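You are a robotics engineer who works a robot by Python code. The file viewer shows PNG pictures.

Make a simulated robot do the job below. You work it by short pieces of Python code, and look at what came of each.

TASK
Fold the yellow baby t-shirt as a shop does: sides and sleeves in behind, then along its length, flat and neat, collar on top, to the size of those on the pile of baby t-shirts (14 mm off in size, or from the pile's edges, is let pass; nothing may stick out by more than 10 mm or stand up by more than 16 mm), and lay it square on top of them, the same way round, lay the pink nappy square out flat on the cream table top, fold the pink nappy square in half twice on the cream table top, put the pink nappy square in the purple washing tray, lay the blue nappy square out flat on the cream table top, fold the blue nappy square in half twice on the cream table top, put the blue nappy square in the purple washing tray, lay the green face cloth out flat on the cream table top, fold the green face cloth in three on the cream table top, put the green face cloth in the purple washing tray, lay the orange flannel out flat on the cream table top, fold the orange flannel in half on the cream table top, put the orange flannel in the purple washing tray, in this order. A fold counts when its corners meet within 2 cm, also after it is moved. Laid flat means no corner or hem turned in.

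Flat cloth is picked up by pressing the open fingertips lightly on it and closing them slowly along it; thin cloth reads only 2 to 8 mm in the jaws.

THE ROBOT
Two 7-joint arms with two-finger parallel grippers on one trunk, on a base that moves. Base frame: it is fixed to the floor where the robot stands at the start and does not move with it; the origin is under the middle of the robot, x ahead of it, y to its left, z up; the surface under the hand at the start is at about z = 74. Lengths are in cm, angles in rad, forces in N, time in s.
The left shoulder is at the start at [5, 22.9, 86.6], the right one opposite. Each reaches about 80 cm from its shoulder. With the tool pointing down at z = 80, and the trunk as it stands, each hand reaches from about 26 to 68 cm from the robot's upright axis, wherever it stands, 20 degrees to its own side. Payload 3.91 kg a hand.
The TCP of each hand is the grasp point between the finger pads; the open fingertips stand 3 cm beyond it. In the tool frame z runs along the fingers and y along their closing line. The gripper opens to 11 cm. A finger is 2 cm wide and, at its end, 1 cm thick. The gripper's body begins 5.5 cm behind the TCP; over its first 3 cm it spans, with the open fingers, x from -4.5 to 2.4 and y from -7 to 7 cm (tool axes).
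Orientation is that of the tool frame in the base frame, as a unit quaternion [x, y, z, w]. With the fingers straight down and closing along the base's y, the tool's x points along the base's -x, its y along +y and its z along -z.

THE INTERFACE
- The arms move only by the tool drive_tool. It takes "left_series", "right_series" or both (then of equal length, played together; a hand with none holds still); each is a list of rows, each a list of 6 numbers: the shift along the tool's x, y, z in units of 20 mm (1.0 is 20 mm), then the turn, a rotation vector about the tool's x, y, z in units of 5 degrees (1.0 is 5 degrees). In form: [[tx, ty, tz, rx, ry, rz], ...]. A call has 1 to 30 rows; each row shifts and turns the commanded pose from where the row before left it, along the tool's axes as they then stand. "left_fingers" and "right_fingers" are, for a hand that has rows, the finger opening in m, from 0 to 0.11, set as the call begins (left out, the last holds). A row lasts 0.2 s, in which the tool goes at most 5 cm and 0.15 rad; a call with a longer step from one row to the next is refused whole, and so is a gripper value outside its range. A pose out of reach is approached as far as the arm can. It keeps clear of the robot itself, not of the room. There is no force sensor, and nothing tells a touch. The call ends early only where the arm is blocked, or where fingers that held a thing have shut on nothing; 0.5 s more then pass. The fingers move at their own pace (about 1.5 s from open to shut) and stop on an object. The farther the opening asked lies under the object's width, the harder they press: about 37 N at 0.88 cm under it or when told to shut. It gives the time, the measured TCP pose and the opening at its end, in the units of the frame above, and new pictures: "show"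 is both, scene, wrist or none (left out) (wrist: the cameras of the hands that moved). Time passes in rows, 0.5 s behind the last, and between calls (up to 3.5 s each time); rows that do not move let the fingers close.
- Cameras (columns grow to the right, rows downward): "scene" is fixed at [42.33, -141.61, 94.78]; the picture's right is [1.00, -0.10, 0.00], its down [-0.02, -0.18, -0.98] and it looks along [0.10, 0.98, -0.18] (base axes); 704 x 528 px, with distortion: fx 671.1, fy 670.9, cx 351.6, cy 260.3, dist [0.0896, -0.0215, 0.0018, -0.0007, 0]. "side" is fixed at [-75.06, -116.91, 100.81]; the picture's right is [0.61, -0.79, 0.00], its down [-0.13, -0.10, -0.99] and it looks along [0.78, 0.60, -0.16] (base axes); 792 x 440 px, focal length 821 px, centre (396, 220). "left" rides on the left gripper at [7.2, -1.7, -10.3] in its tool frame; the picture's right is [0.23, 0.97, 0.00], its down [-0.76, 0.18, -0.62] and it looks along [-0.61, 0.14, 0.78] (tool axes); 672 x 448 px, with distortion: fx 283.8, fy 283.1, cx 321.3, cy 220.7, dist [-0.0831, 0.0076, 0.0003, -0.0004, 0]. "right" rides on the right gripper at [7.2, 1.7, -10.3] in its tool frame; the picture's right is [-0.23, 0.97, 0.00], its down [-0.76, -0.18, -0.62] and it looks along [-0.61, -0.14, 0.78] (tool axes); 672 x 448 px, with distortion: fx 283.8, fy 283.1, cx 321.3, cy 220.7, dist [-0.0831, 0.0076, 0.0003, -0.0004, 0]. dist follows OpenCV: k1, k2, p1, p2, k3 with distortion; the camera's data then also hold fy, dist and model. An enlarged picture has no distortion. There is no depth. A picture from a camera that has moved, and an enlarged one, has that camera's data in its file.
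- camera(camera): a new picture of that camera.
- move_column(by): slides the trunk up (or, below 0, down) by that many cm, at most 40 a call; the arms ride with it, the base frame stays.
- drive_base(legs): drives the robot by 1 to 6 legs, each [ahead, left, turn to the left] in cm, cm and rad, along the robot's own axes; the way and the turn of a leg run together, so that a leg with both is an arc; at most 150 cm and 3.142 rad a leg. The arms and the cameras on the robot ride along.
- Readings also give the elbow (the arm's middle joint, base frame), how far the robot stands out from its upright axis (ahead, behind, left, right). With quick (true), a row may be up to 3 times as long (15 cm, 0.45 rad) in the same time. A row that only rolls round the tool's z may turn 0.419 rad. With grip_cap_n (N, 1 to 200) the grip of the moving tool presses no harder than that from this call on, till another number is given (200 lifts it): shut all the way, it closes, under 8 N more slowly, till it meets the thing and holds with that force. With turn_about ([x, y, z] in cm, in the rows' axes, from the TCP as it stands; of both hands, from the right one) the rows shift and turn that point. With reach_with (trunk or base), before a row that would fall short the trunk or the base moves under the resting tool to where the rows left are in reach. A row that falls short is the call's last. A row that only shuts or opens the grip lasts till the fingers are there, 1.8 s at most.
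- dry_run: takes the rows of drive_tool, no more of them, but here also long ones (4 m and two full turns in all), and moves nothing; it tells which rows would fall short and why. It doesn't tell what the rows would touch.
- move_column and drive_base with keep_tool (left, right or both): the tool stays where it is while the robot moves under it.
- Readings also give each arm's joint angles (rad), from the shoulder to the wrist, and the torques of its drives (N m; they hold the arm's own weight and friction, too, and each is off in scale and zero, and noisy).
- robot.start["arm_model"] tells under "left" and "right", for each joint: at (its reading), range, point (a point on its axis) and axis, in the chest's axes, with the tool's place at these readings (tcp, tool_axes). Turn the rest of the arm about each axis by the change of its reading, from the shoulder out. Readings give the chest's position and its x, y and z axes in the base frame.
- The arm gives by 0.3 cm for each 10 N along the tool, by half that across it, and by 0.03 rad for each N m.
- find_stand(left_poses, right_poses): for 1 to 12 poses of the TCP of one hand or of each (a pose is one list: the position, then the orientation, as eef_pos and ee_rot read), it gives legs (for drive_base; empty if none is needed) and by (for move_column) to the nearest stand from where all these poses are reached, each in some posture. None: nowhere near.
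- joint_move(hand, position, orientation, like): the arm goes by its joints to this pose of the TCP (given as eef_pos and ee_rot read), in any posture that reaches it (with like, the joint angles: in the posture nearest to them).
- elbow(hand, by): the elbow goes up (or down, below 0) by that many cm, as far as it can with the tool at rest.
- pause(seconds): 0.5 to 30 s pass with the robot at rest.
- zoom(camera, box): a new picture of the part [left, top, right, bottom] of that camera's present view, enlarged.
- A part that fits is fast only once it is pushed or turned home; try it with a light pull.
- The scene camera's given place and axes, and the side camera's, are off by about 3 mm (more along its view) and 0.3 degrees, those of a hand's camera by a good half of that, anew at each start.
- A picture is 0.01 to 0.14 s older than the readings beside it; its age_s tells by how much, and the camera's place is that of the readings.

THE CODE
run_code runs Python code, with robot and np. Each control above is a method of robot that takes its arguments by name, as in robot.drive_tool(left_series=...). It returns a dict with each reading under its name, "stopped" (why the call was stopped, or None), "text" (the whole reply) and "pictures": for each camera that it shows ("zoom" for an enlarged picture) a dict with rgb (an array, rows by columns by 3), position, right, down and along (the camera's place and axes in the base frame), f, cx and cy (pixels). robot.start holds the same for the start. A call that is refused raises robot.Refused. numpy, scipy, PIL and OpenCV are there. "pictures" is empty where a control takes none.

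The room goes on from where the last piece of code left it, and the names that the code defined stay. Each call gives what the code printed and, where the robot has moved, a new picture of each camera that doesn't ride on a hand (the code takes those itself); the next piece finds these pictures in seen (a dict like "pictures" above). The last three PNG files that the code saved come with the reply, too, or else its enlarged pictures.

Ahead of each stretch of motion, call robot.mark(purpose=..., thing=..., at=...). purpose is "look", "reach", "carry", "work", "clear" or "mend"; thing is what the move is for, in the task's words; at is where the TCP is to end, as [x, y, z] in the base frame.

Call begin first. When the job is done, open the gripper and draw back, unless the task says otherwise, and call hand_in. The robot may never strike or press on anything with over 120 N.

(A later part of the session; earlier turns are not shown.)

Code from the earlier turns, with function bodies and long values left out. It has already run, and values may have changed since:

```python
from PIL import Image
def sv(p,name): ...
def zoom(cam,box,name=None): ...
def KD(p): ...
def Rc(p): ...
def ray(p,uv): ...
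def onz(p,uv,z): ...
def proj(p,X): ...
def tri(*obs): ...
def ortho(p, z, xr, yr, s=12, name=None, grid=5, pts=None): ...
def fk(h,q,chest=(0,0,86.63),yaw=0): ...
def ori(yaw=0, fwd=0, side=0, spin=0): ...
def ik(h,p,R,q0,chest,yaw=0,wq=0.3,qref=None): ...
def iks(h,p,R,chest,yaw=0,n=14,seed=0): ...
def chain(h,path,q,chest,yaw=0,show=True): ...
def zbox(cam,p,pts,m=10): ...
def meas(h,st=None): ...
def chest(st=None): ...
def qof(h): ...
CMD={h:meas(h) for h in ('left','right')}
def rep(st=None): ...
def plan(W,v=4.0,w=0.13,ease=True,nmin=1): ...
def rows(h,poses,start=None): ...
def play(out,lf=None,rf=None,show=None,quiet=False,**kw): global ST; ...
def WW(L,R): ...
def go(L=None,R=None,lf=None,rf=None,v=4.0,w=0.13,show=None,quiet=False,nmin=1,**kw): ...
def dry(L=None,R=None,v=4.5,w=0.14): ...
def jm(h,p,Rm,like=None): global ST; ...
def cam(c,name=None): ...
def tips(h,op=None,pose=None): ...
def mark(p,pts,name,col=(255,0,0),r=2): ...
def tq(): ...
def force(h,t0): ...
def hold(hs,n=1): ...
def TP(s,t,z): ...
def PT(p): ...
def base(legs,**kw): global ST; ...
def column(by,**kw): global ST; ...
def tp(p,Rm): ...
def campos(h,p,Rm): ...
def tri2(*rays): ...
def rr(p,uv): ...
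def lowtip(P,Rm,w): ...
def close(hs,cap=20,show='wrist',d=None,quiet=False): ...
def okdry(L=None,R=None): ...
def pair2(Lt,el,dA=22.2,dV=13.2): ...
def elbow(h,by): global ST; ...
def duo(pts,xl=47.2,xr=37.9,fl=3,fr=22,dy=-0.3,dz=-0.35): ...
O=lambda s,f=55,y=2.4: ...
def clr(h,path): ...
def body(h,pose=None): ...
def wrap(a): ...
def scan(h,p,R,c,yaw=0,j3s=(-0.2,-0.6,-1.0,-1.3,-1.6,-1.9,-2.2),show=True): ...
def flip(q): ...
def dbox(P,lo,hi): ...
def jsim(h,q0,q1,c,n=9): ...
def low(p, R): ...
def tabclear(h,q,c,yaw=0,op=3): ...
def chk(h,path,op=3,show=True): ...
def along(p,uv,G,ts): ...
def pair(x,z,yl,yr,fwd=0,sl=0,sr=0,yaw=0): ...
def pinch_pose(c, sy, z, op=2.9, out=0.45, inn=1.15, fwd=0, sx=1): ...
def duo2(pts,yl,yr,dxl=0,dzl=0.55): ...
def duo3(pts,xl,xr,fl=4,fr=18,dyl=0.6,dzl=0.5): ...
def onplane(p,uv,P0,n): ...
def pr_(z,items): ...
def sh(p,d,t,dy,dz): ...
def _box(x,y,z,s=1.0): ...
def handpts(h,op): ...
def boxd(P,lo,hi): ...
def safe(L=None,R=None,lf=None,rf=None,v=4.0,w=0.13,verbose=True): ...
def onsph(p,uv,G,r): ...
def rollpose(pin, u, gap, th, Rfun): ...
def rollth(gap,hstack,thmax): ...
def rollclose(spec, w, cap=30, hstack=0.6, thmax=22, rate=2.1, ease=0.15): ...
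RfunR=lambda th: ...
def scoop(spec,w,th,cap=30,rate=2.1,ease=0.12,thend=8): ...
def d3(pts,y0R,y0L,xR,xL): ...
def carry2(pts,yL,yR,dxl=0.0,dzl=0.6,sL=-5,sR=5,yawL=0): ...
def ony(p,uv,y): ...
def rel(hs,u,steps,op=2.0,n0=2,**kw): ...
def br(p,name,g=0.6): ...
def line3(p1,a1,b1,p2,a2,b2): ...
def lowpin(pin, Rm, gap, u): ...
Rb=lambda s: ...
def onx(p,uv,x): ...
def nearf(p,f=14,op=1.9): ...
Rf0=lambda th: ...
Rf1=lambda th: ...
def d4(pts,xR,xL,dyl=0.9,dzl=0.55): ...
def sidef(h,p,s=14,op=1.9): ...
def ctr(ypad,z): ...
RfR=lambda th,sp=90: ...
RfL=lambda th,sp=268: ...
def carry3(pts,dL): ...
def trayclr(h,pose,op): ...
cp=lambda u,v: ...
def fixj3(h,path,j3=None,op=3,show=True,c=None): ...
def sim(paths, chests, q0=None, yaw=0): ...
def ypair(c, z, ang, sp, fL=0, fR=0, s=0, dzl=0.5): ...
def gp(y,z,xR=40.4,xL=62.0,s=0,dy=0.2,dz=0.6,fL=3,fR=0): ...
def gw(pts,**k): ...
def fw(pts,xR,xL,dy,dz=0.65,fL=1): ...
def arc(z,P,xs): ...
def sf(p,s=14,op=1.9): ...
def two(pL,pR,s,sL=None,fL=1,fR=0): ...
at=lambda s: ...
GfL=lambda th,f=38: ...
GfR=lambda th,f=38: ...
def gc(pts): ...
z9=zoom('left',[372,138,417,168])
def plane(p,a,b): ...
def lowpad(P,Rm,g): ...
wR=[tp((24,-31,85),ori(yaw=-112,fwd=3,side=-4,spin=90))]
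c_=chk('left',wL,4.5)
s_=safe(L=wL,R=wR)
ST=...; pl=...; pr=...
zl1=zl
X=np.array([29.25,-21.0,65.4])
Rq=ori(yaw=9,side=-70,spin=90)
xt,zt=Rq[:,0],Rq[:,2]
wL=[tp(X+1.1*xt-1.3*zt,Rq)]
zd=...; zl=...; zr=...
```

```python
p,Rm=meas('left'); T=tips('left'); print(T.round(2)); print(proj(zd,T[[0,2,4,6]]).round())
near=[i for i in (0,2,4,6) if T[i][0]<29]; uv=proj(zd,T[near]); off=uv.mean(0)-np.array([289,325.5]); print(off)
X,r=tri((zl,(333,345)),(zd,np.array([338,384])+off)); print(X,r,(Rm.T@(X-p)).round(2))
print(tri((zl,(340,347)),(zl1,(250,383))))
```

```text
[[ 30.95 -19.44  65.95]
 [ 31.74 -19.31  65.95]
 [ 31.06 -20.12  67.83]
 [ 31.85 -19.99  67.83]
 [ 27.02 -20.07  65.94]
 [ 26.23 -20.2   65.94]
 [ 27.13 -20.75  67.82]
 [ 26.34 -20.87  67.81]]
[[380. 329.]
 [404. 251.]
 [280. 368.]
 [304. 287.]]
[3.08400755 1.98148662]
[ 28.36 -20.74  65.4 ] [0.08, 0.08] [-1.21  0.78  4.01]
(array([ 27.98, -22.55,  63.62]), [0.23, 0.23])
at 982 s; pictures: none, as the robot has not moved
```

```python
p0,R0=CMD['left']
wL=[(p0+R0@np.array([-0.05,0.5,3.0]),R0)]
if okdry(L=wL):
    go(L=wL,v=0.9,quiet=True)
    zl0=zoom('left',[240,90,420,240]); br(zl0,'a0.png',0.7)
    close(['left'],cap=35,show=None)
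    zl=zoom('left',[240,70,420,220]); br(zl,'a.png',0.7); zr=zoom('right',[360,30,510,150]); br(zr,'b.png',0.7)
GL=tips('left').mean(0); GR=tips('right').mean(0); print(GL,GR,np.linalg.norm(GL-GR))
```

```text
left [ 28.54 -20.14  66.87] d [-0.08  0.09  0.04] 0.3deg open 0.28 q [ 1.23  0.92 -1.75  1.97 -0.53  0.26 -1.52] elb [12. 22. 84.]
right [ 24.28 -31.01  88.04] d [ 0.03 -0.08  0.05] 0.3deg open 0.22 q [ 2.15  0.48 -1.71  1.86  2.17 -1.61  1.72] elb [ 17. -59. 106.]
t 985.6 chest [-11.76, -23.87, 90.88] stopped None
[ 28.96943455 -22.92668069  65.84530654] [ 24.0336609  -31.08488978  85.05106899] 21.442470664770497
at 986 s; pictures: scene, side, a0.png, a.png, b.png
```

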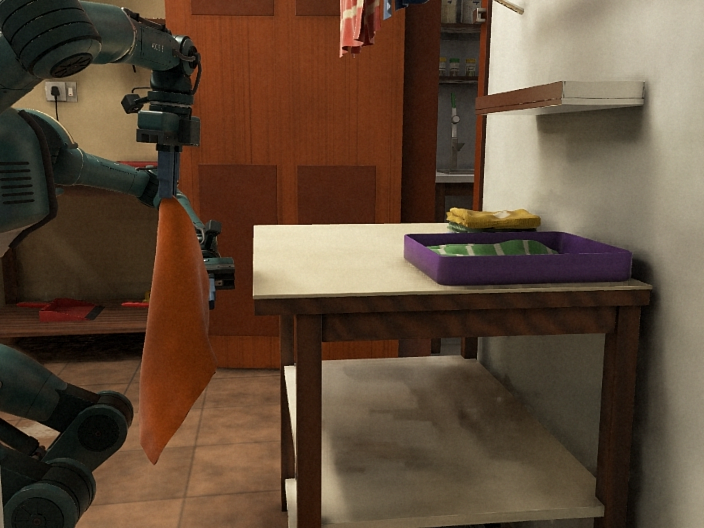

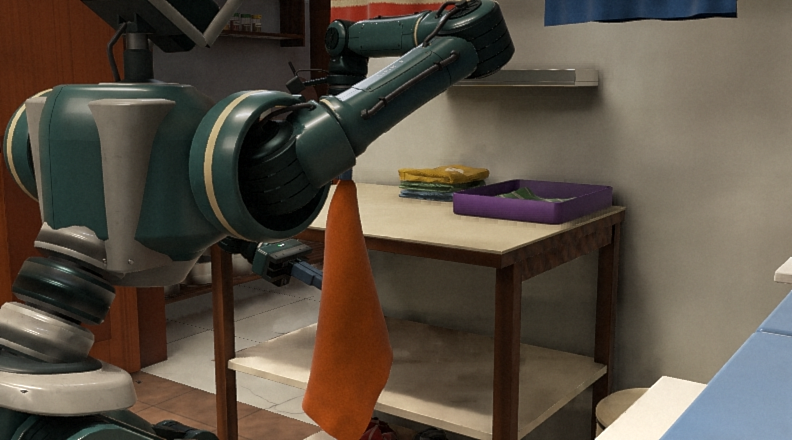

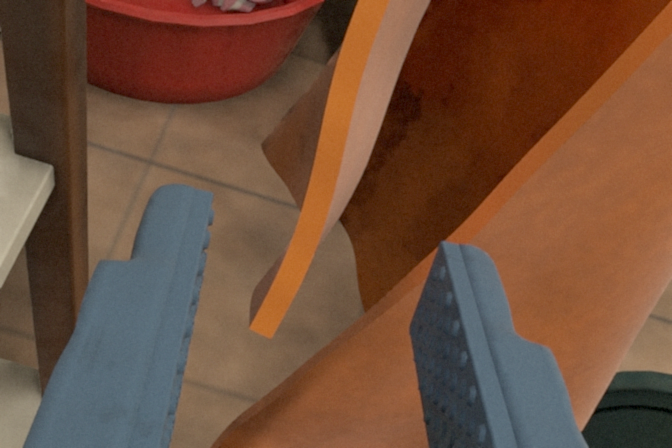

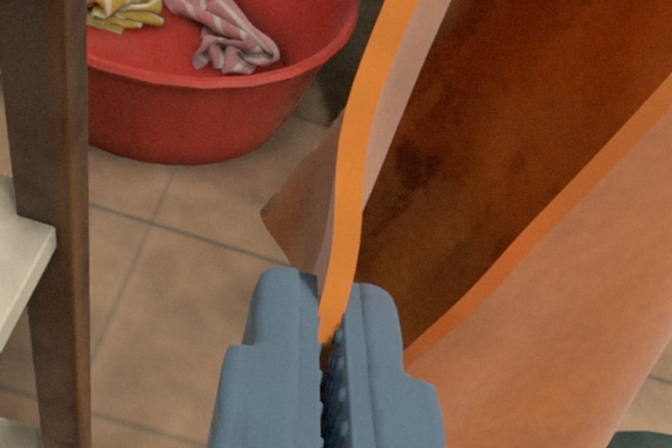

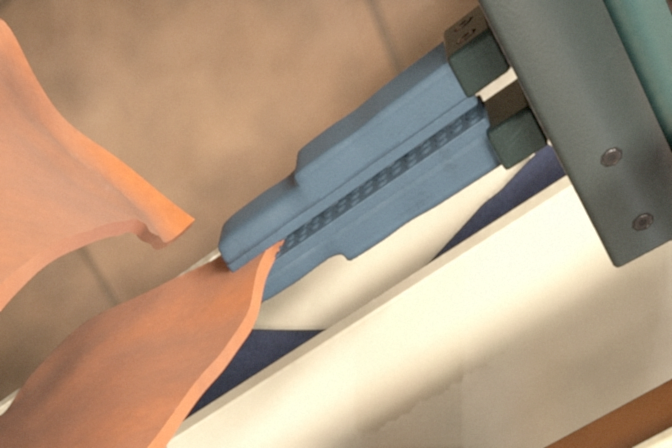

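```python
robot.mark(purpose='carry',thing='orange flannel',at=[40,33,85.5])
bx,by,bh=ST['robot x, y, heading']
base([[-3.0,21-by,-bh]])
GL=tips('left').mean(0); GR=tips('right').mean(0); print(GL,GR)
wR=[tp((20.5,19.5,84.3),ori(yaw=-105,fwd=2,side=4,spin=90)),tp((20,26.5,83),ori(yaw=-97,fwd=1,side=14,spin=90)),tp((20,33,82),ori(yaw=-90,side=24,spin=90))]
wL=[tp((27.5,32.3,71.5),ori(yaw=-26,side=-50,spin=90)),tp((35,37.5,78),ori(yaw=-56,side=-26,spin=90)),tp((41.3,33.4,82),ori(yaw=-90,side=-3,spin=90))]
out=plan(WW(wL,wR),2.4,0.11); print(np.round([np.linalg.norm(a[0]+3*a[1][:,2]-b[0]-3*b[1][:,2]) for a,b in zip(out['left'],out['right'])],1))
c_=chk('left',wL,0.3); c2=chk('right',wR,0.3); s=safe(L=wL,R=wR); print(c_,c2,s)
if c_>2 and min(s)>2 and okdry(L=wL,R=wR):
    robot.mark(purpose='work',thing='orange flannel',at=list(wL[-1][0]))
    go(L=wL,R=wR,v=2.4,w=0.11)
zs=zoom('scene',[150,130,350,400],'s.png'); zd=zoom('side',[50,100,270,370],'d.png')
```

```text
[-14.84, 20.21, -0.008] [45.0, 30.0, 53.0, 41.0]
left [25.78 23.68 66.86] d [0. 0. 0.] 0.0deg open 0.28 q [ 1.23  0.92 -1.75  1.97 -0.53  0.26 -1.52] elb [10. 66. 84.]
right [21.43 12.8  88.04] d [0. 0. 0.] 0.0deg open 0.22 q [ 2.15  0.48 -1.71  1.86  2.17 -1.61  1.72] elb [ 14. -16. 106.]
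t 990.1 chest [-14.53, 20.16, 90.85] stopped None
[26.19777447 20.89160598 65.83514719] [21.1847167  12.73175815 85.050823  ]
[21.3 21.  20.7 20.5 20.2 19.8 19.3 18.9 18.7 18.7 18.8 19.1 19.3 19.4
 19.5 19.7 20.  20.4 21.  21.3]
[ 1.54  0.9  -1.7   1.63 -0.71  1.26 -1.5 ] elb [12. 66. 90.] wr [35. 47. 86.] [8.9, 14.4, 12.9, 76.5, 36.0]
[ 1.91  0.55 -1.95  1.19 -0.82  1.68 -1.97] elb [17. 58. 99.] wr [43. 43. 98.] [11.9, 16.4, 14.7, 79.7, 42.1]
[ 1.99  0.33 -1.92  1.08 -1.09  1.63 -2.45] elb [ 18.  51. 103.] wr [ 42.  33. 104.] [10.8, 15.0, 13.7, 74.8, 44.7]
[ 2.2   0.26 -1.72  1.84  2.11 -1.5   1.75] elb [ 15.  -9. 109.] wr [ 19.  21. 106.] [16.8, 22.3, 22.1, 53.3, 49.9]
[ 2.22  0.04 -1.69  1.79  1.96 -1.43  1.81] elb [ 15.  -2. 109.] wr [ 15.  28. 104.] [16.7, 22.5, 22.0, 58.1, 49.3]
[ 2.19 -0.16 -1.66  1.72  1.75 -1.42  1.85] elb [ 15.   4. 108.] wr [ 11.  33. 102.] [17.4, 23.7, 22.7, 61.7, 49.2]
hand-hand [16.4 16.6 15.8 15.  13.8 12.4 11.  10.1  9.7  9.7  9.9 10.1 10.5 11.2
 11.8 12.4 12.6] {}
8.9 16.7 (np.float64(9.681303568834116), np.float64(28.84331293970673))
left [41.44 33.41 85.05] d [-0.02  0.01  0.05] 0.4deg open 0.25 q [ 1.94  0.35 -1.8   1.09 -1.19  1.68 -2.42] elb [ 19.  52. 101.]
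right [18.71 32.97 84.74] d [-0.07 -0.03 -0.  ] 0.3deg open 0.22 q [ 2.24 -0.16 -1.7   1.72  1.79 -1.37  1.84] elb [ 14.   4. 110.]
t 995.1 chest [-14.55, 20.2, 90.8] stopped None
at 996 s; pictures: scene, side, s.png, d.png
```

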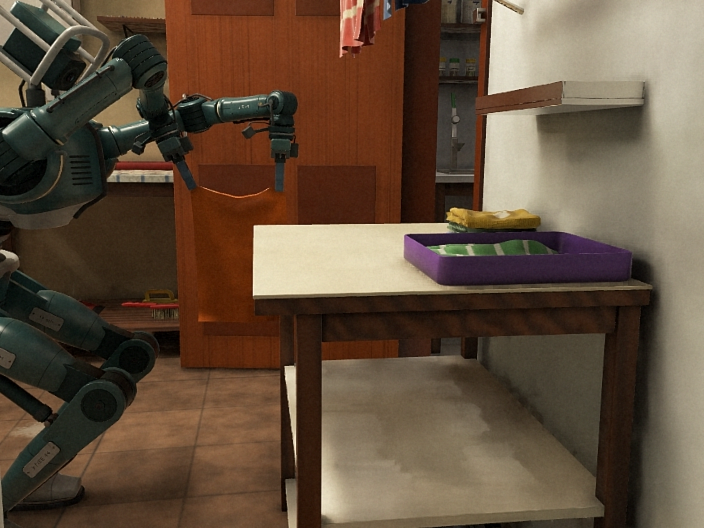

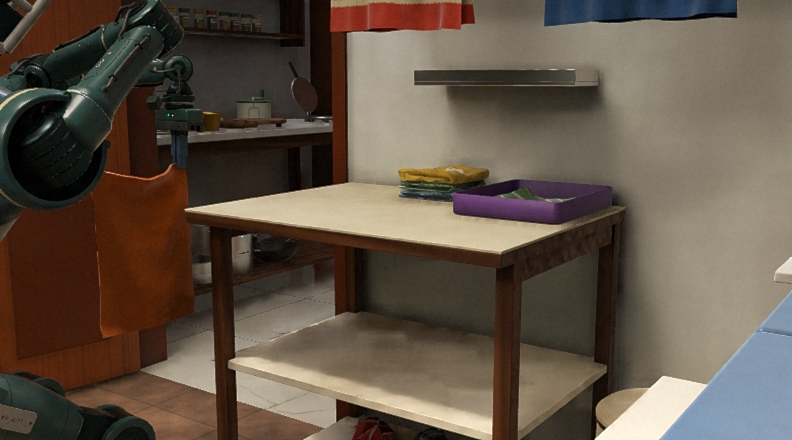

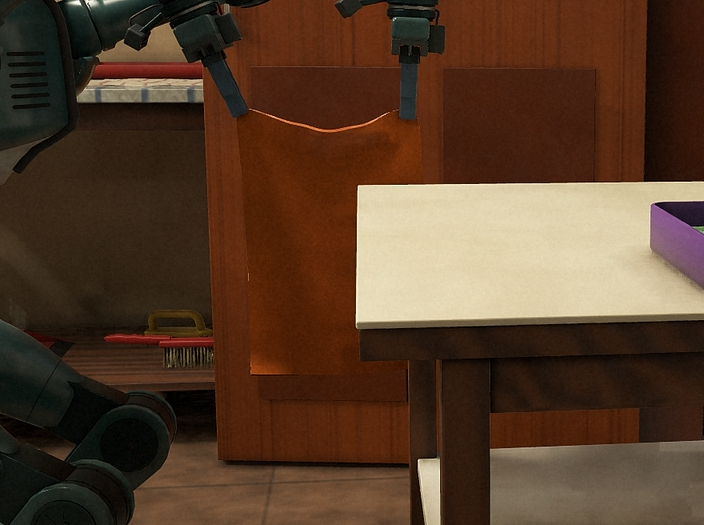

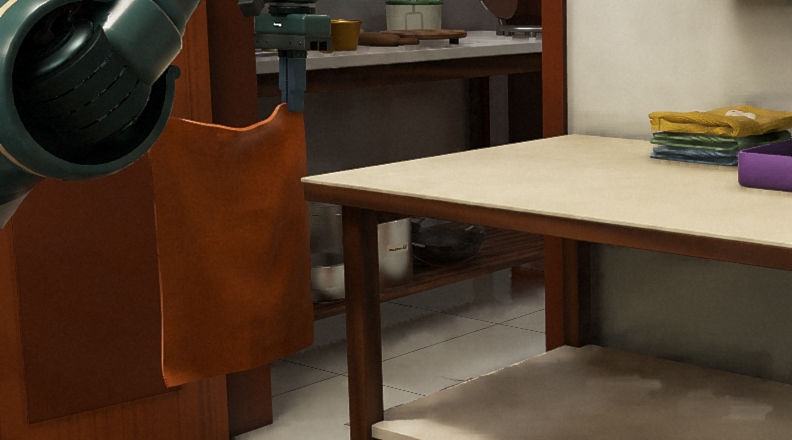

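```python
z2=zoom('scene',[180,172,295,215]); br(z2,'a.png',0.65)
for nm,uv in [('tipR',(239,114)),('tipL',(408,120)),('BL',(251,375)),('Bmid',(340,374)),('Tmid',(328,131)),('side l',(249,250)),('side r',(421,175))]: print(nm,ony(zs,uv,33.0))
pl=cam('left'); pr=cam('right'); Image.fromarray(np.vstack([pl['rgb'],pr['rgb']])).save('w.png')
print('BL',tri((zs,(251,375)),(zd,(165,386))))
```

```text
tipR [18.97 33.   82.53]
tipL [40.91 33.   81.59]
BL [19.12 33.   47.31]
Bmid [31.04 33.   47.13]
Tmid [30.4  33.   80.22]
side l [19.54 33.   64.49]
side r [42.49 33.   74.25]
BL (array([19.22, 32.85, 47.93]), [0.56, 0.56])
at 998 s; pictures: a.png, w.png
```

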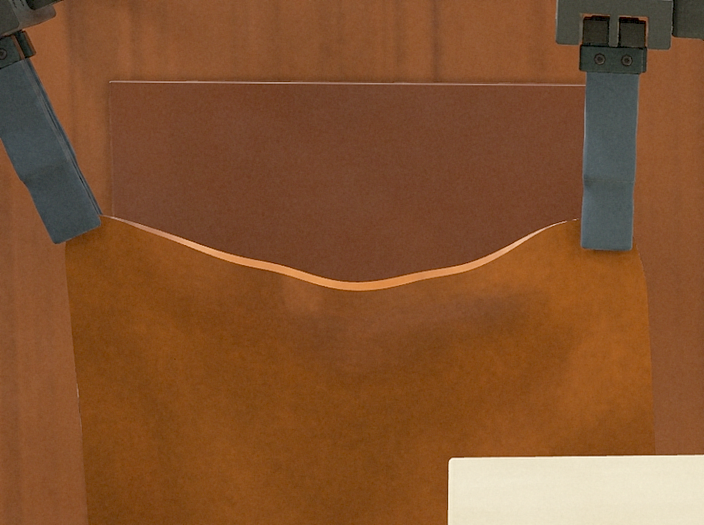

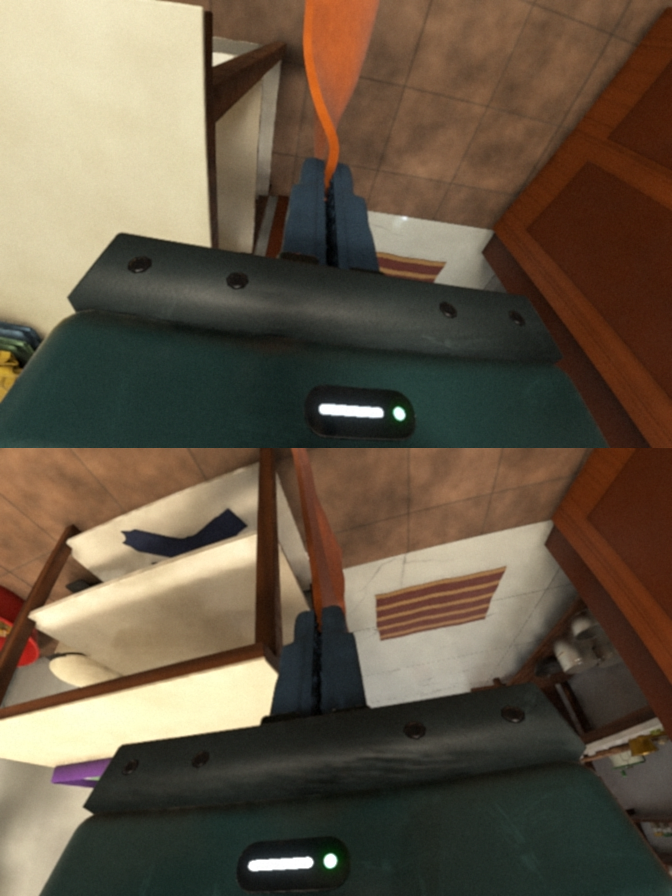

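```python
robot.mark(purpose='work',thing='orange flannel',at=[61.6,-12,79])
bx,by,bh=ST['robot x, y, heading']
base([[20.8,0,-bh]])
def ow(pts,xR=39.5,xL=61.5,dy=0.8,dz=0.6,fL=-2,fR=24):
    return [tp((xL,y+dy,z+dz),ori(fwd=fL,side=s,spin=0)) for y,z,s in pts],[tp((xR,y,z),ori(fwd=fR,side=s,spin=0)) for y,z,s in pts]
wL,wR=ow([(27,80.8,0),(21,79.5,0)])
if okdry(L=wL,R=wR) and min(safe(L=wL,R=wR))>1.5:
    go(L=wL,R=wR,v=2.0,w=0.1)
    bx,by,bh=ST['robot x, y, heading']
    base([[0,-29,-bh]])
    wL,wR=ow([(-10,78,0),(-12,76.3,0)])
    if min(ST['left_opening'],ST['right_opening'])>0.15 and okdry(L=wL,R=wR) and min(safe(L=wL,R=wR))>1.5:
        go(L=wL,R=wR,v=1.4,w=0.1)
pl=cam('left'); pr=cam('right'); Image.fromarray(np.vstack([pl['rgb'],pr['rgb']])).save('w.png')
zs=zoom('scene',[245,195,425,275],'s.png'); zd=zoom('side',[180,160,440,260],'d.png')
```

```text
[6.11, 19.62, -0.006] [62.0, 30.0, 38.0, 30.0]
left [62.   33.5  85.03] d [0. 0. 0.] 0.0deg open 0.25 q [ 1.94  0.35 -1.8   1.08 -1.18  1.68 -2.42] elb [ 39.  52. 101.]
right [39.29 32.99 84.72] d [0. 0. 0.] 0.0deg open 0.22 q [ 2.24 -0.16 -1.7   1.72  1.79 -1.37  1.84] elb [ 35.   4. 110.]
t 999.9 chest [6.05, 20.08, 90.83] stopped None
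hand-hand [12.8 13.1 13.2 13.2 13.1] {}
left [61.68 21.85 83.11] d [0.08 0.05 0.01] 0.1deg open 0.25 q [ 1.88  0.06 -1.77  0.92 -1.19  1.64 -2.3 ] elb [ 41.  43. 100.]
right [38.24 21.03 82.28] d [-0.04  0.03  0.04] 0.5deg open 0.22 q [ 2.25  0.19 -1.76  2.17  1.72 -1.31  1.93] elb [ 35.  -7. 110.]
t 1002.9 chest [6.11, 20.08, 90.8] stopped None
[5.92, -7.79, 0.009] [61.0, 30.0, 30.0, 33.0]
left [61.6  -5.66 83.13] d [0. 0. 0.] 0.0deg open 0.25 q [ 1.88  0.06 -1.77  0.92 -1.19  1.64 -2.3 ] elb [ 41.  15. 100.]
right [38.13 -6.7  82.23] d [0. 0. 0.] 0.0deg open 0.22 q [ 2.25  0.19 -1.76  2.17  1.7  -1.31  1.94] elb [ 35. -35. 110.]
t 1006.1 chest [6.04, -7.81, 90.82] stopped None
hand-hand [13.1 13.1] {'washing1': np.float64(6.0)}
left [ 61.58 -11.23  79.88] d [-0.02 -0.03 -0.02] 0.2deg open 0.25 q [ 1.81 -0.11 -1.78  0.75 -1.21  1.61 -2.3 ] elb [41. 10. 98.]
right [ 38.4  -11.93  79.07] d [0.12 0.07 0.03] 0.2deg open 0.22 q [ 2.21  0.34 -1.86  2.34  1.57 -1.27  1.96] elb [ 36. -39. 108.]
t 1008.5 chest [6.04, -7.84, 90.82] stopped None
at 1009 s; pictures: scene, side, w.png, s.png, d.png
```

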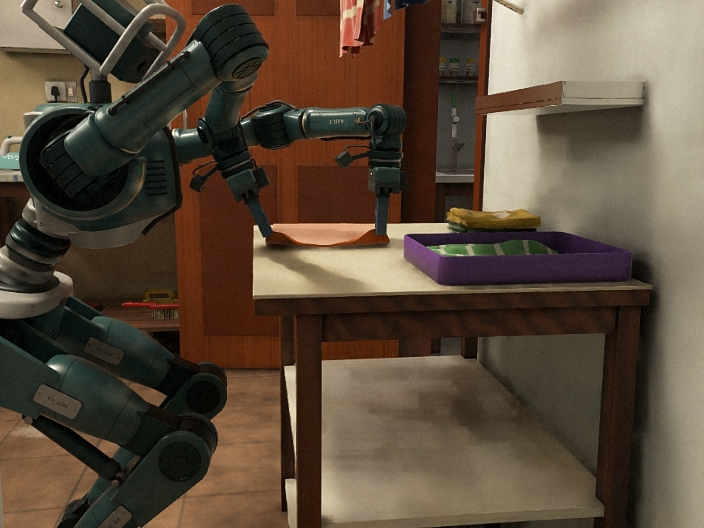

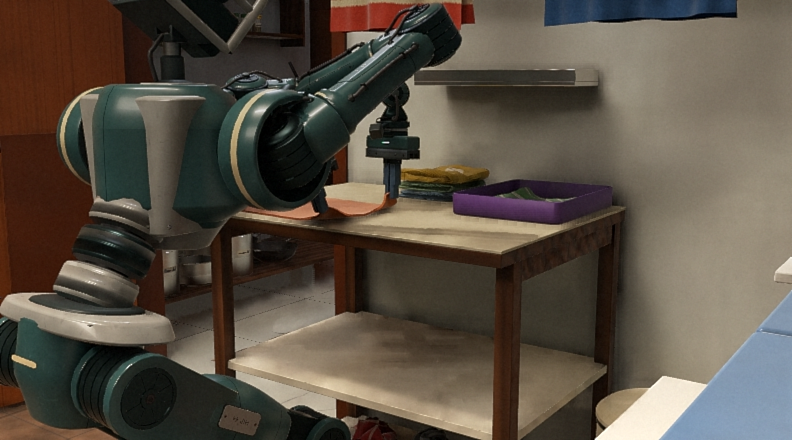

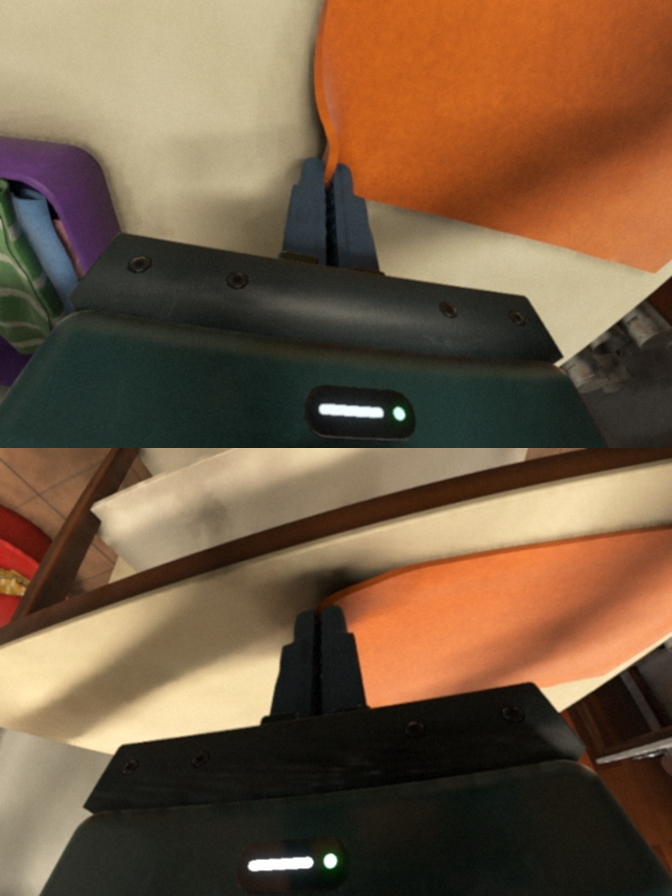

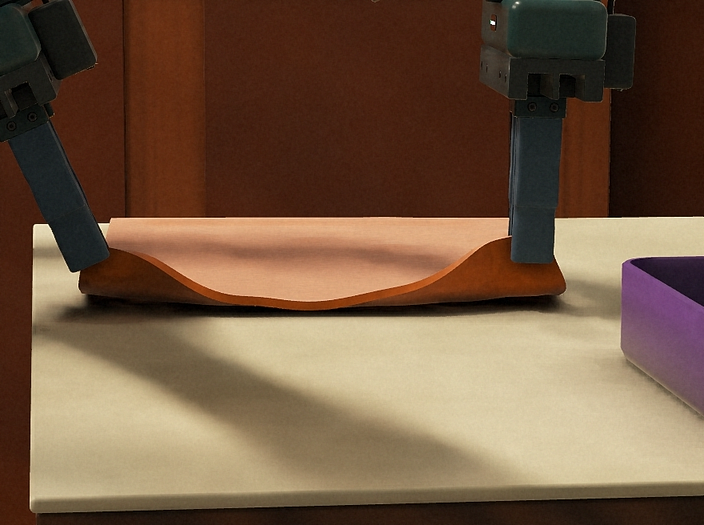

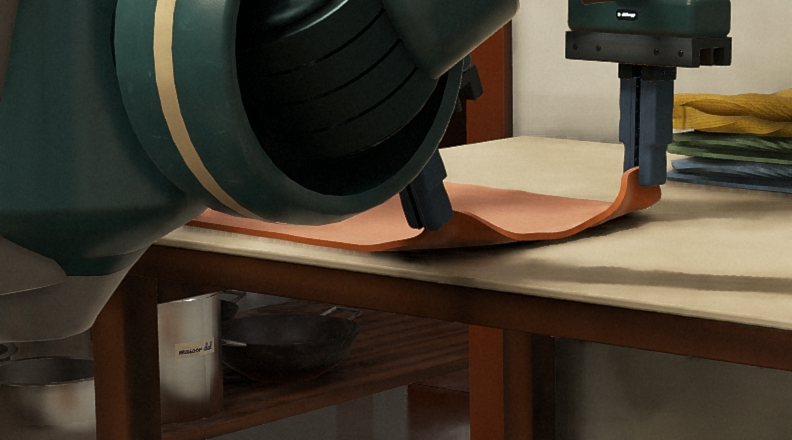

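```python
print('far-left',onz(pl,(657,272),75.05).round(2),'far edge',onz(pl,(400,208),75.1).round(2),'table edge',onz(pl,(620,310),74.5).round(2))
print('near-left',onz(zs,(111,218),74.8).round(2),ony(zs,(111,218),22.5),'near edge',onz(pr,(480,108),74.2).round(2),onz(pr,(668,82),74.2).round(2))
```

```text
far-left [64.58 21.86 75.05] far edge [63.57 -5.37 75.1 ] table edge [70.68 24.28 74.5 ]
near-left [39.4  20.97 74.8 ] [39.37 22.5  74.61] near edge [39.42 -3.02 74.2 ] [39.91  8.26 74.2 ]
at 1009 s; pictures: none, as the robot has not moved
```

```python
def ow2(pts,xR=39.4,xL=61.6,dy=0.8,fL=-1):
    return [tp((xL,y+dy,zl_),ori(fwd=fL,side=s,spin=0)) for y,zr_,zl_,s,f in pts],[low((xR-np.cos(np.radians(f))*np.sign(f)*min(1,f/5),y,zr_),ori(fwd=f,side=s,spin=0)) for y,zr_,zl_,s,f in pts]
wL,wR=ow2([(-12.9,74.9,75.8,2,22),(-13.3,74.4,75.15,3,20)],xR=39.5)
w2L=[tp((61.7,-15.2,75.15),ori(fwd=0,side=-5)),tp((61.9,-14.3,78.3),ori(fwd=1,side=0))]
w2R=[tp((39.5,-16.0,74.6),ori(fwd=12,side=-5)),tp((39.7,-14.9,77.7),ori(fwd=0,side=0))]
print(tips('right',0.3,wR[-1])[:,2].min(),tips('right',2.9,w2R[0])[:,2].round(2))
s=safe(L=wL+w2L,R=wR+w2R,lf=2.9,rf=2.9)
if okdry(L=wL+w2L,R=wR+w2R) and min(s)>1:
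    go(L=wL,R=wR,v=0.8,quiet=True)
    robot.mark(purpose='clear',thing='orange flannel',at=list(w2L[-1][0]))
    play(hold(['left','right'],2),lf=2.9,rf=2.9,quiet=True,grip_cap_n=200)
    go(L=w2L,R=w2R,v=[1.0,1.5],w=0.08)
    ST=robot.pause(seconds=1.0)
pl=cam('left'); pr=cam('right'); Image.fromarray(np.vstack([pl['rgb'],pr['rgb']])).save('w.png')
zs=zoom('scene',[245,195,425,275],'s.png'); zd=zoom('side',[230,170,440,250],'d.png')
```

```text
74.35028084156922 [74.93 75.   74.52 74.59 74.68 74.61 74.27 74.2 ]
hand-hand [12.5 11.6 10.7  9.3  8.3] {}
left [ 61.85 -14.35  81.28] d [ 0.   -0.05 -0.02] 0.1deg open 2.86 q [ 1.82 -0.22 -1.77  0.62 -1.23  1.62 -2.31] elb [40.  6. 98.]
right [ 39.76 -14.82  80.71] d [0.06 0.08 0.01] 0.3deg open 2.91 q [ 2.11  0.51 -1.82  2.09  2.   -1.37  1.48] elb [ 35. -44. 105.]
t 1012.6 chest [6.05, -7.83, 90.81] stopped None
at 1014 s; pictures: scene, side, w.png, s.png, d.png
```

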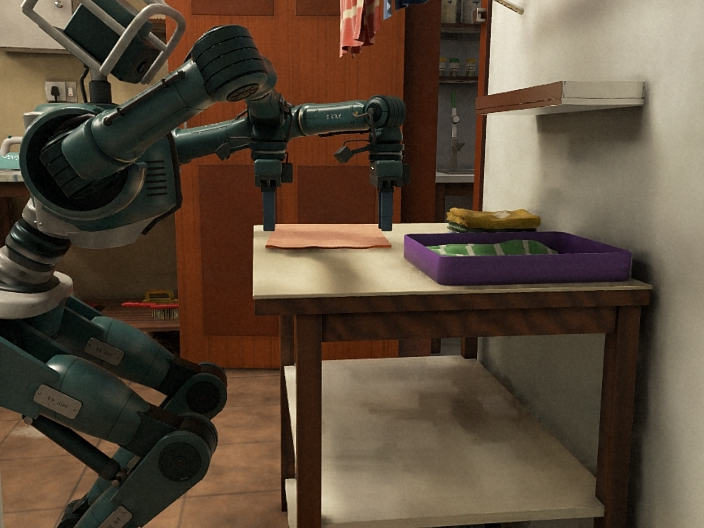

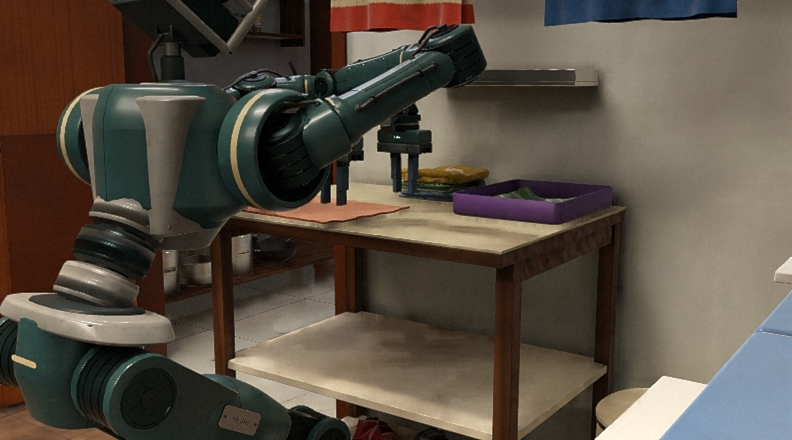

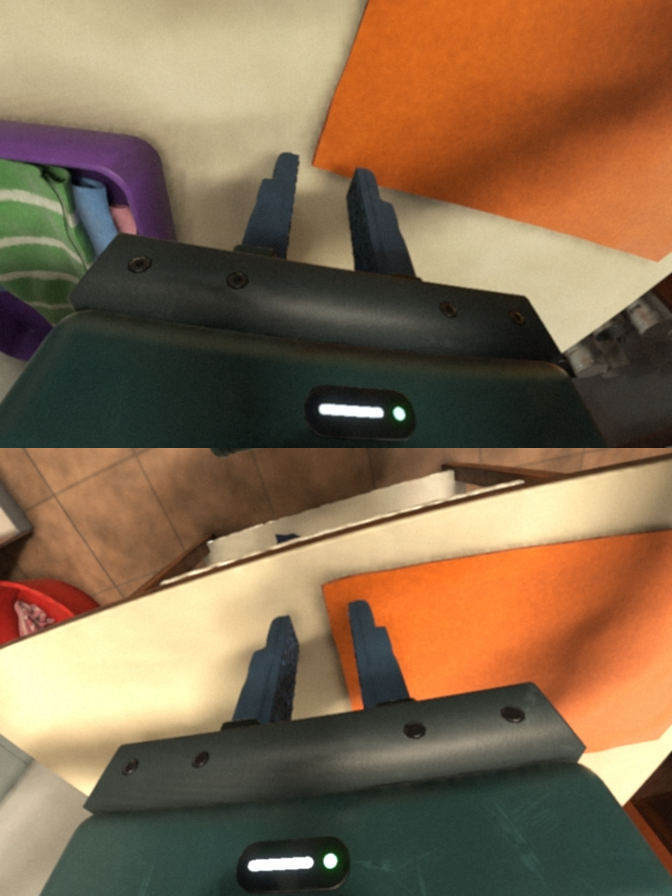

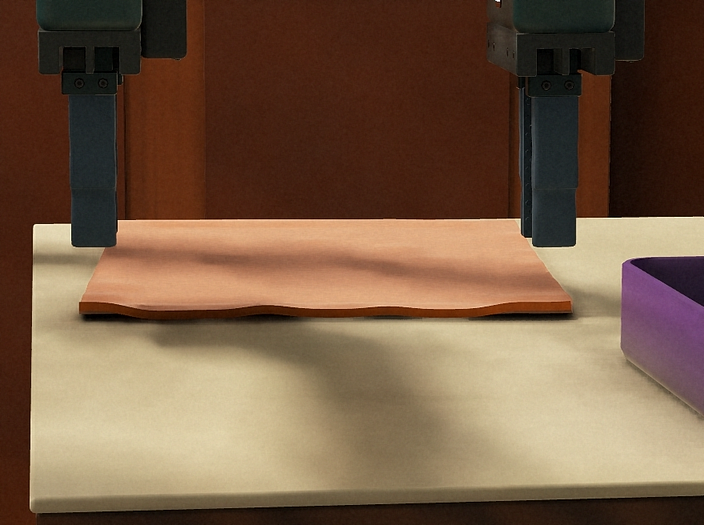

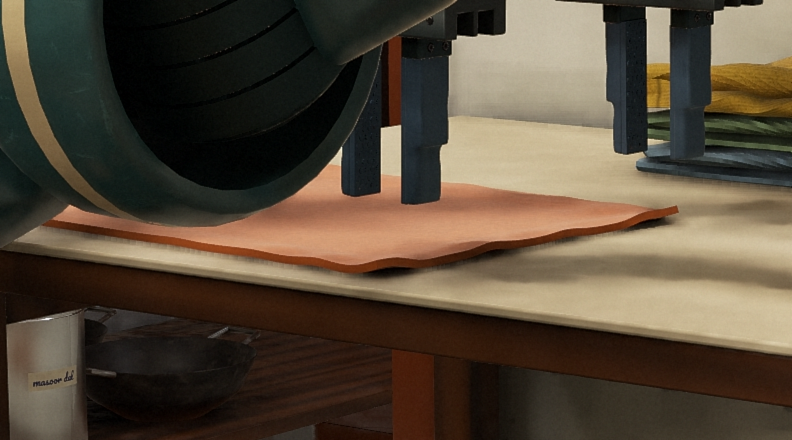

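```python
zg=zoom('left',[30,150,105,200]); br(zg,'a.png',0.7)
zl=zoom('left',[260,110,410,210],'l.png'); zr=zoom('right',[260,95,410,195],'r.png')
oNR=onz(pr,(324,137),74.45); oFR=onz(pl,(313,164),75.3); print(oNR,oFR, 'far-left',onz(pl,(658,261),75.05).round(2))
print(tri((pr,(324,137)),(zd,(362,264))),tri((pl,(313,164)),(zd,(678,206))))
```

```text
[ 39.06398436 -14.58729156  74.45      ] [ 62.97079828 -14.62044628  75.3       ] far-left [64.88 20.63 75.05]
(array([ 38.34, -14.2 ,  75.39]), [0.44, 0.44]) (array([ 63.14, -14.75,  75.25]), [0.19, 0.19])
at 1014 s; pictures: a.png, l.png, r.png
```

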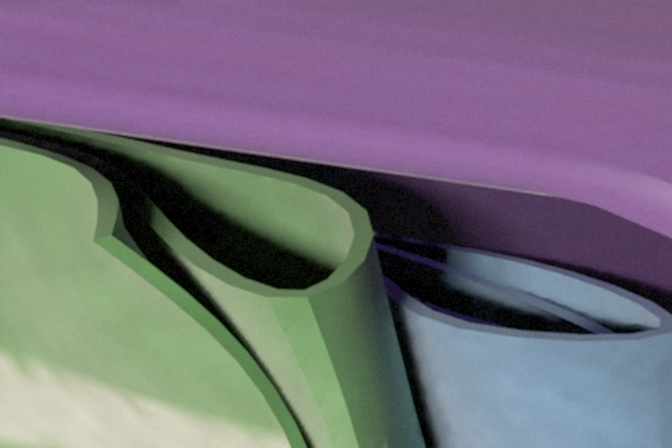

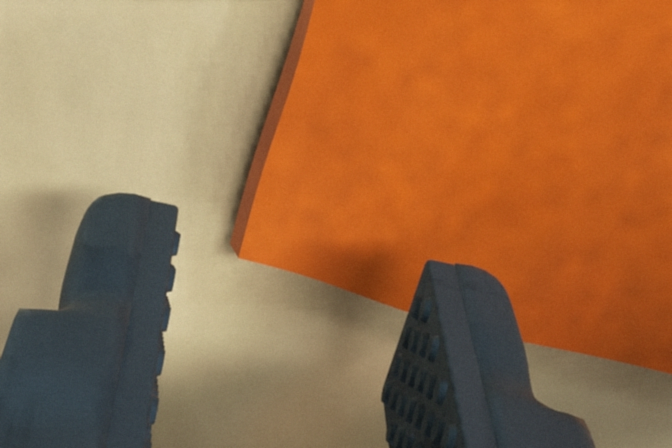

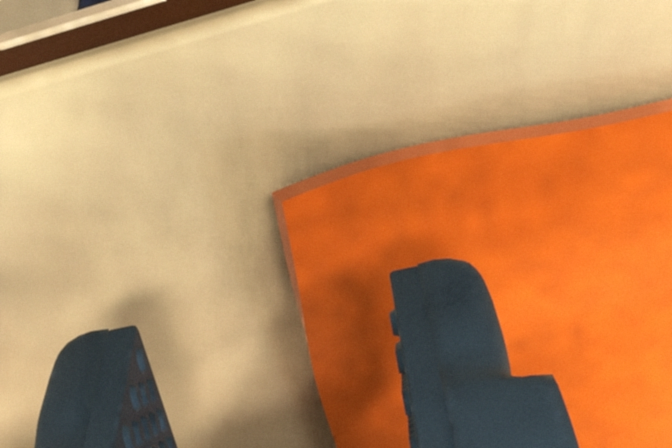

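```python
print(zg['position'],zg['f'],np.degrees(np.arccos(ray(zg,(103,240))[0]@ray(z9,(343,321))[0])))
A=tri((zg,(103,240)),(z9,(343,321))); print('corner',A)
for nm,a,b in [('outer low',(358,208),(150,263)),('apex',(366,240),(165,249)),('top',(300,292),(225,241))]:
    B=tri((zg,a),(z9,b)); print(nm,B,np.linalg.norm(A[0]-B[0]).round(2),(A[0]-B[0]).round(2))
for dx in (0,0.2,0.4): print(dx,np.linalg.norm(onx(zg,(103,240),66.4)-onx(zg,(363,235),66.4+dx)).round(2),np.linalg.norm(onx(z9,(343,321),66.4)-onx(z9,(160,252),66.4+dx)).round(2))
print(np.arccos(ray(zg,(103,240))[0]@ray(zg,(363,235))[0])*np.linalg.norm(A[0]-np.array(zg['position'])))
```

```text
[ 54.47 -16.05  91.46] 1995.0 16.44918256563352
corner (array([ 65.78, -30.53,  78.15]), [0.11, 0.11])
outer low (array([ 66.11, -29.81,  76.78]), [0.12, 0.12]) 1.58 [-0.33 -0.72  1.37]
apex (array([ 66.09, -29.47,  77.22]), [0.14, 0.14]) 1.44 [-0.31 -1.06  0.93]
top (array([ 66.06, -29.35,  78.  ]), [0.08, 0.08]) 1.22 [-0.28 -1.18  0.15]
0 1.59 2.07
0.2 1.53 1.67
0.4 1.57 1.61
1.452482679827795
at 1014 s; pictures: none, as the robot has not moved
```

```python
RtL=ori(fwd=1,side=4,spin=0); RtR=ori(fwd=0,side=4,spin=0)
pL=np.array([61.7,-13.6,74.47]); pR=np.array([40.35,-13.6,73.8])
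wL=[tp(pL+[0,0,1.5],RtL),tp(pL,RtL)]; wR=[tp(pR+[0,0,1.5],RtR),tp(pR,RtR)]
if okdry(L=wL,R=wR):
    robot.mark(purpose='reach',thing='orange flannel',at=list(wL[-1][0]))
    go(L=wL,R=wR,v=[1.3,0.8],w=0.08)
    zl0=zoom('left',[240,110,420,230]); zr0=zoom('right',[240,110,420,230])
    close(['left','right'],cap=35,d={'left':(0,0.6,0.12),'right':(0,0.6,0.08)},show=None)
    zl=zoom('left',[240,110,420,230]); zr=zoom('right',[240,110,420,230])
    Image.fromarray(np.vstack([np.hstack([zl0['rgb'],zr0['rgb']]),np.hstack([zl['rgb'],zr['rgb']])])).save('w.png')
    zs=zoom('scene',[250,205,400,265],'s.png')
```

```text
left [ 61.64 -13.86  77.7 ] d [-0.01 -0.05  0.24] 0.2deg open 2.86 q [ 1.78 -0.23 -1.82  0.65 -1.27  1.6  -2.29] elb [40.  6. 96.]
right [ 40.42 -13.75  76.89] d [0.07 0.06 0.1 ] 0.3deg open 2.91 q [ 2.03  0.51 -1.88  2.11  1.9  -1.24  1.5 ] elb [ 36. -44. 103.]
t 1014.9 chest [6.01, -7.84, 90.83] stopped None
left [ 61.59 -13.31  77.76] d [-0.06 -0.1   0.18] 0.4deg open 0.28 q [ 1.78 -0.2  -1.82  0.7  -1.28  1.59 -2.27] elb [40.  7. 97.]
right [ 40.49 -13.16  77.25] d [0.14 0.05 0.38] 0.3deg open 0.28 q [ 2.04  0.49 -1.87  2.1   1.9  -1.25  1.5 ] elb [ 37. -44. 103.]
t 1016.5 chest [6.0, -7.84, 90.81] stopped None
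at 1016 s; pictures: scene, side, w.png, s.png
```

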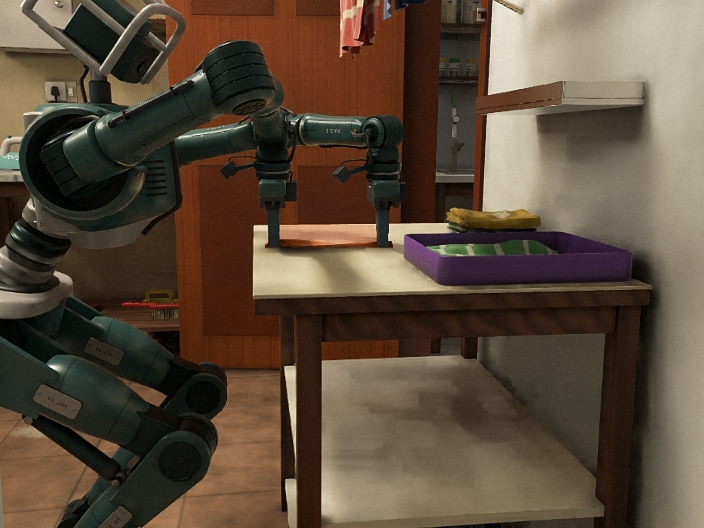

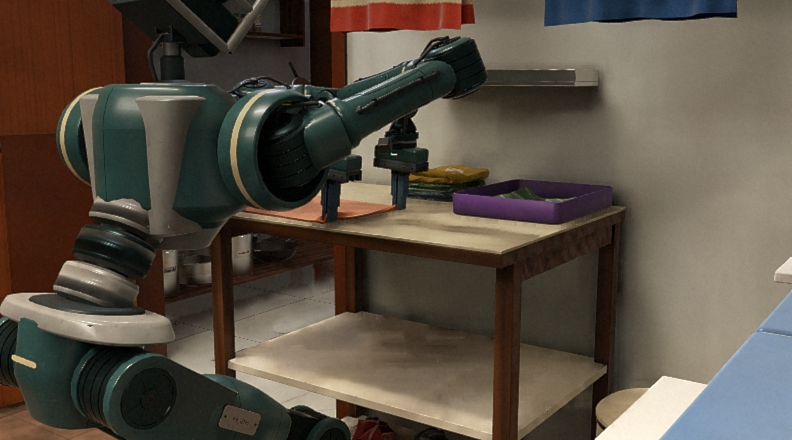

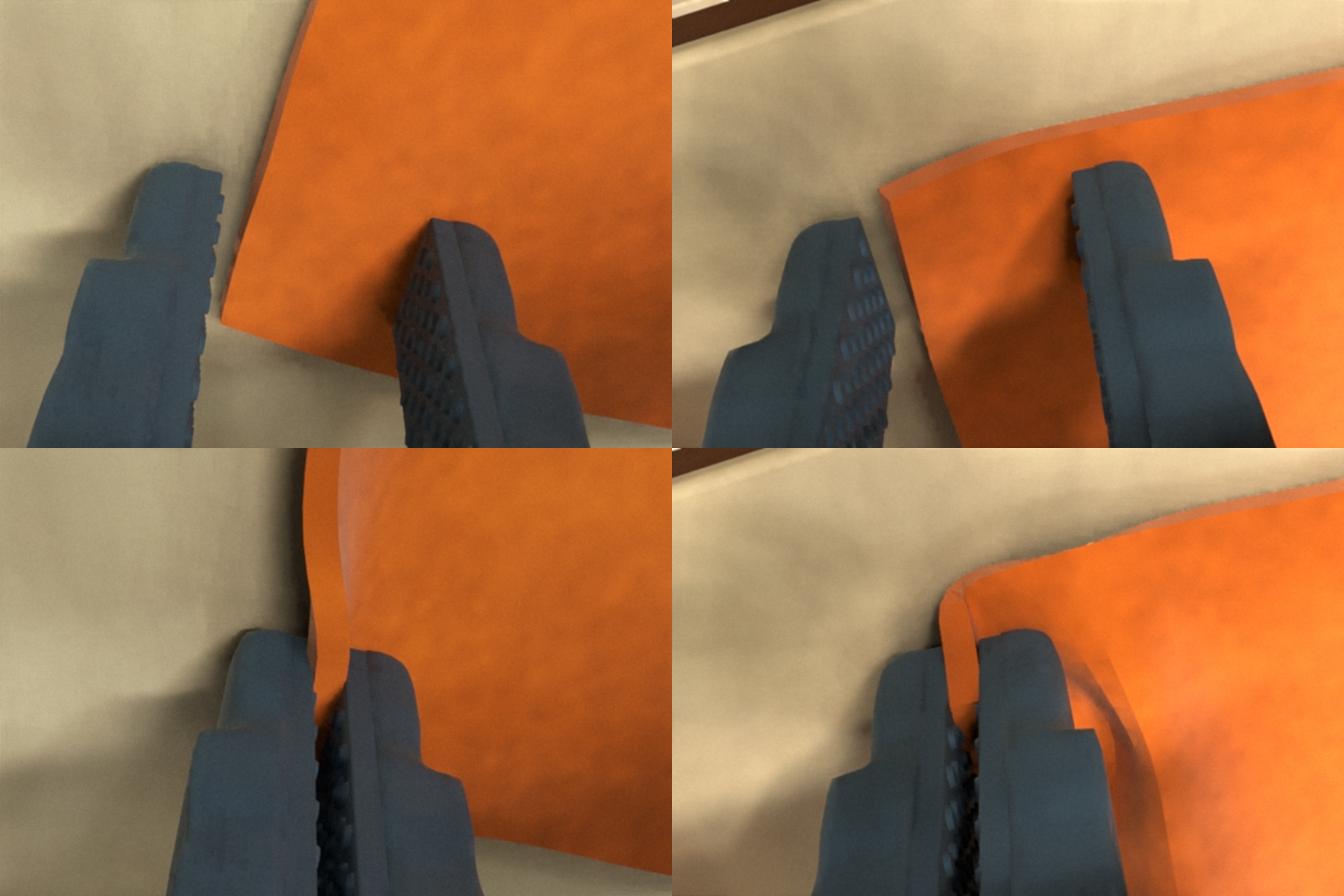

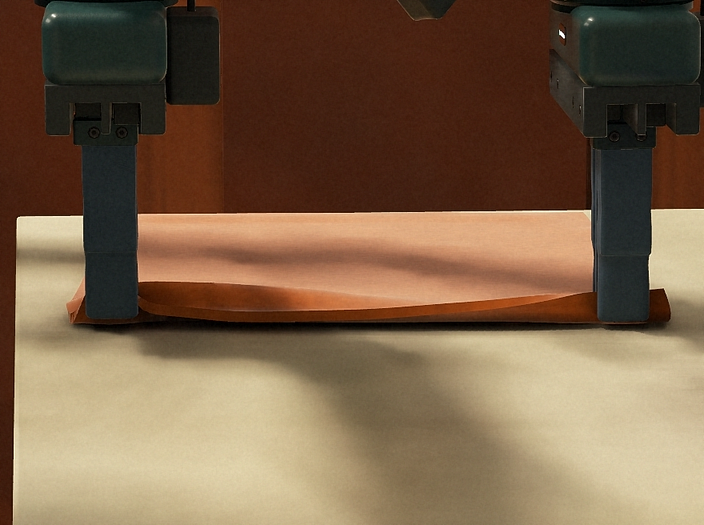

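```python
robot.mark(purpose='work',thing='orange flannel',at=[63,21,78.5])
wL,wR=fw([(-12.6,75.2,1),(-10.5,78.6,-4),(-7.5,81.2,-10)],40.5,61.7,0.0)
if okdry(L=wL,R=wR):
    go(L=wL,R=wR,v=[1.0,1.8,1.8],w=0.1,quiet=True); print(ST['left_opening'],ST['right_opening'])
    zs0=zoom('scene',[250,185,400,265],'s0.png')
    if min(ST['left_opening'],ST['right_opening'])>0.15:
        bx,by,bh=ST['robot x, y, heading']
        base([[1.0,21.0,-bh]])
        w2L,w2R=fw([(16.3,78.6,-20),(17.8,76.9,-27)],41.7,63.0,0.3)
        if okdry(L=w2L,R=w2R) and min(safe(L=w2L,R=w2R))>1:
            go(L=w2L,R=w2R,v=[1.4,1.0],w=0.09)
pl=cam('left'); pr=cam('right'); Image.fromarray(np.vstack([pl['rgb'],pr['rgb']])).save('w.png')
zd=zoom('side',[190,175,350,235],'d.png')
```

```text
0.25 0.25
[6.9, 13.23, -0.005] [60.0, 30.0, 32.0, 31.0]
left [62.71 13.34 84.78] d [0. 0. 0.] 0.0deg open 0.25 q [ 1.88  0.15 -1.69  1.02 -1.17  1.52 -2.27] elb [ 42.  38. 100.]
right [41.65 13.62 84.18] d [0. 0. 0.] 0.0deg open 0.25 q [ 2.17  0.14 -1.78  1.76  2.13 -1.54  1.51] elb [ 38. -12. 108.]
t 1021.1 chest [7.11, 12.96, 90.84] stopped None
hand-hand [7.3 7.4 7.4 7.4] {}
left [62.9  19.54 80.22] d [-0.05  0.08 -0.  ] 0.2deg open 0.25 q [ 1.72  0.48 -1.61  1.28 -1.13  1.28 -2.37] elb [40. 48. 95.]
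right [41.65 19.14 79.55] d [-0.05 -0.02 -0.02] 0.1deg open 0.25 q [ 2.09 -0.24 -1.88  1.45  2.13 -1.72  1.51] elb [ 38.  -1. 105.]
t 1023.3 chest [7.11, 12.98, 90.85] stopped None
at 1023 s; pictures: scene, side, s0.png, w.png, d.png
```

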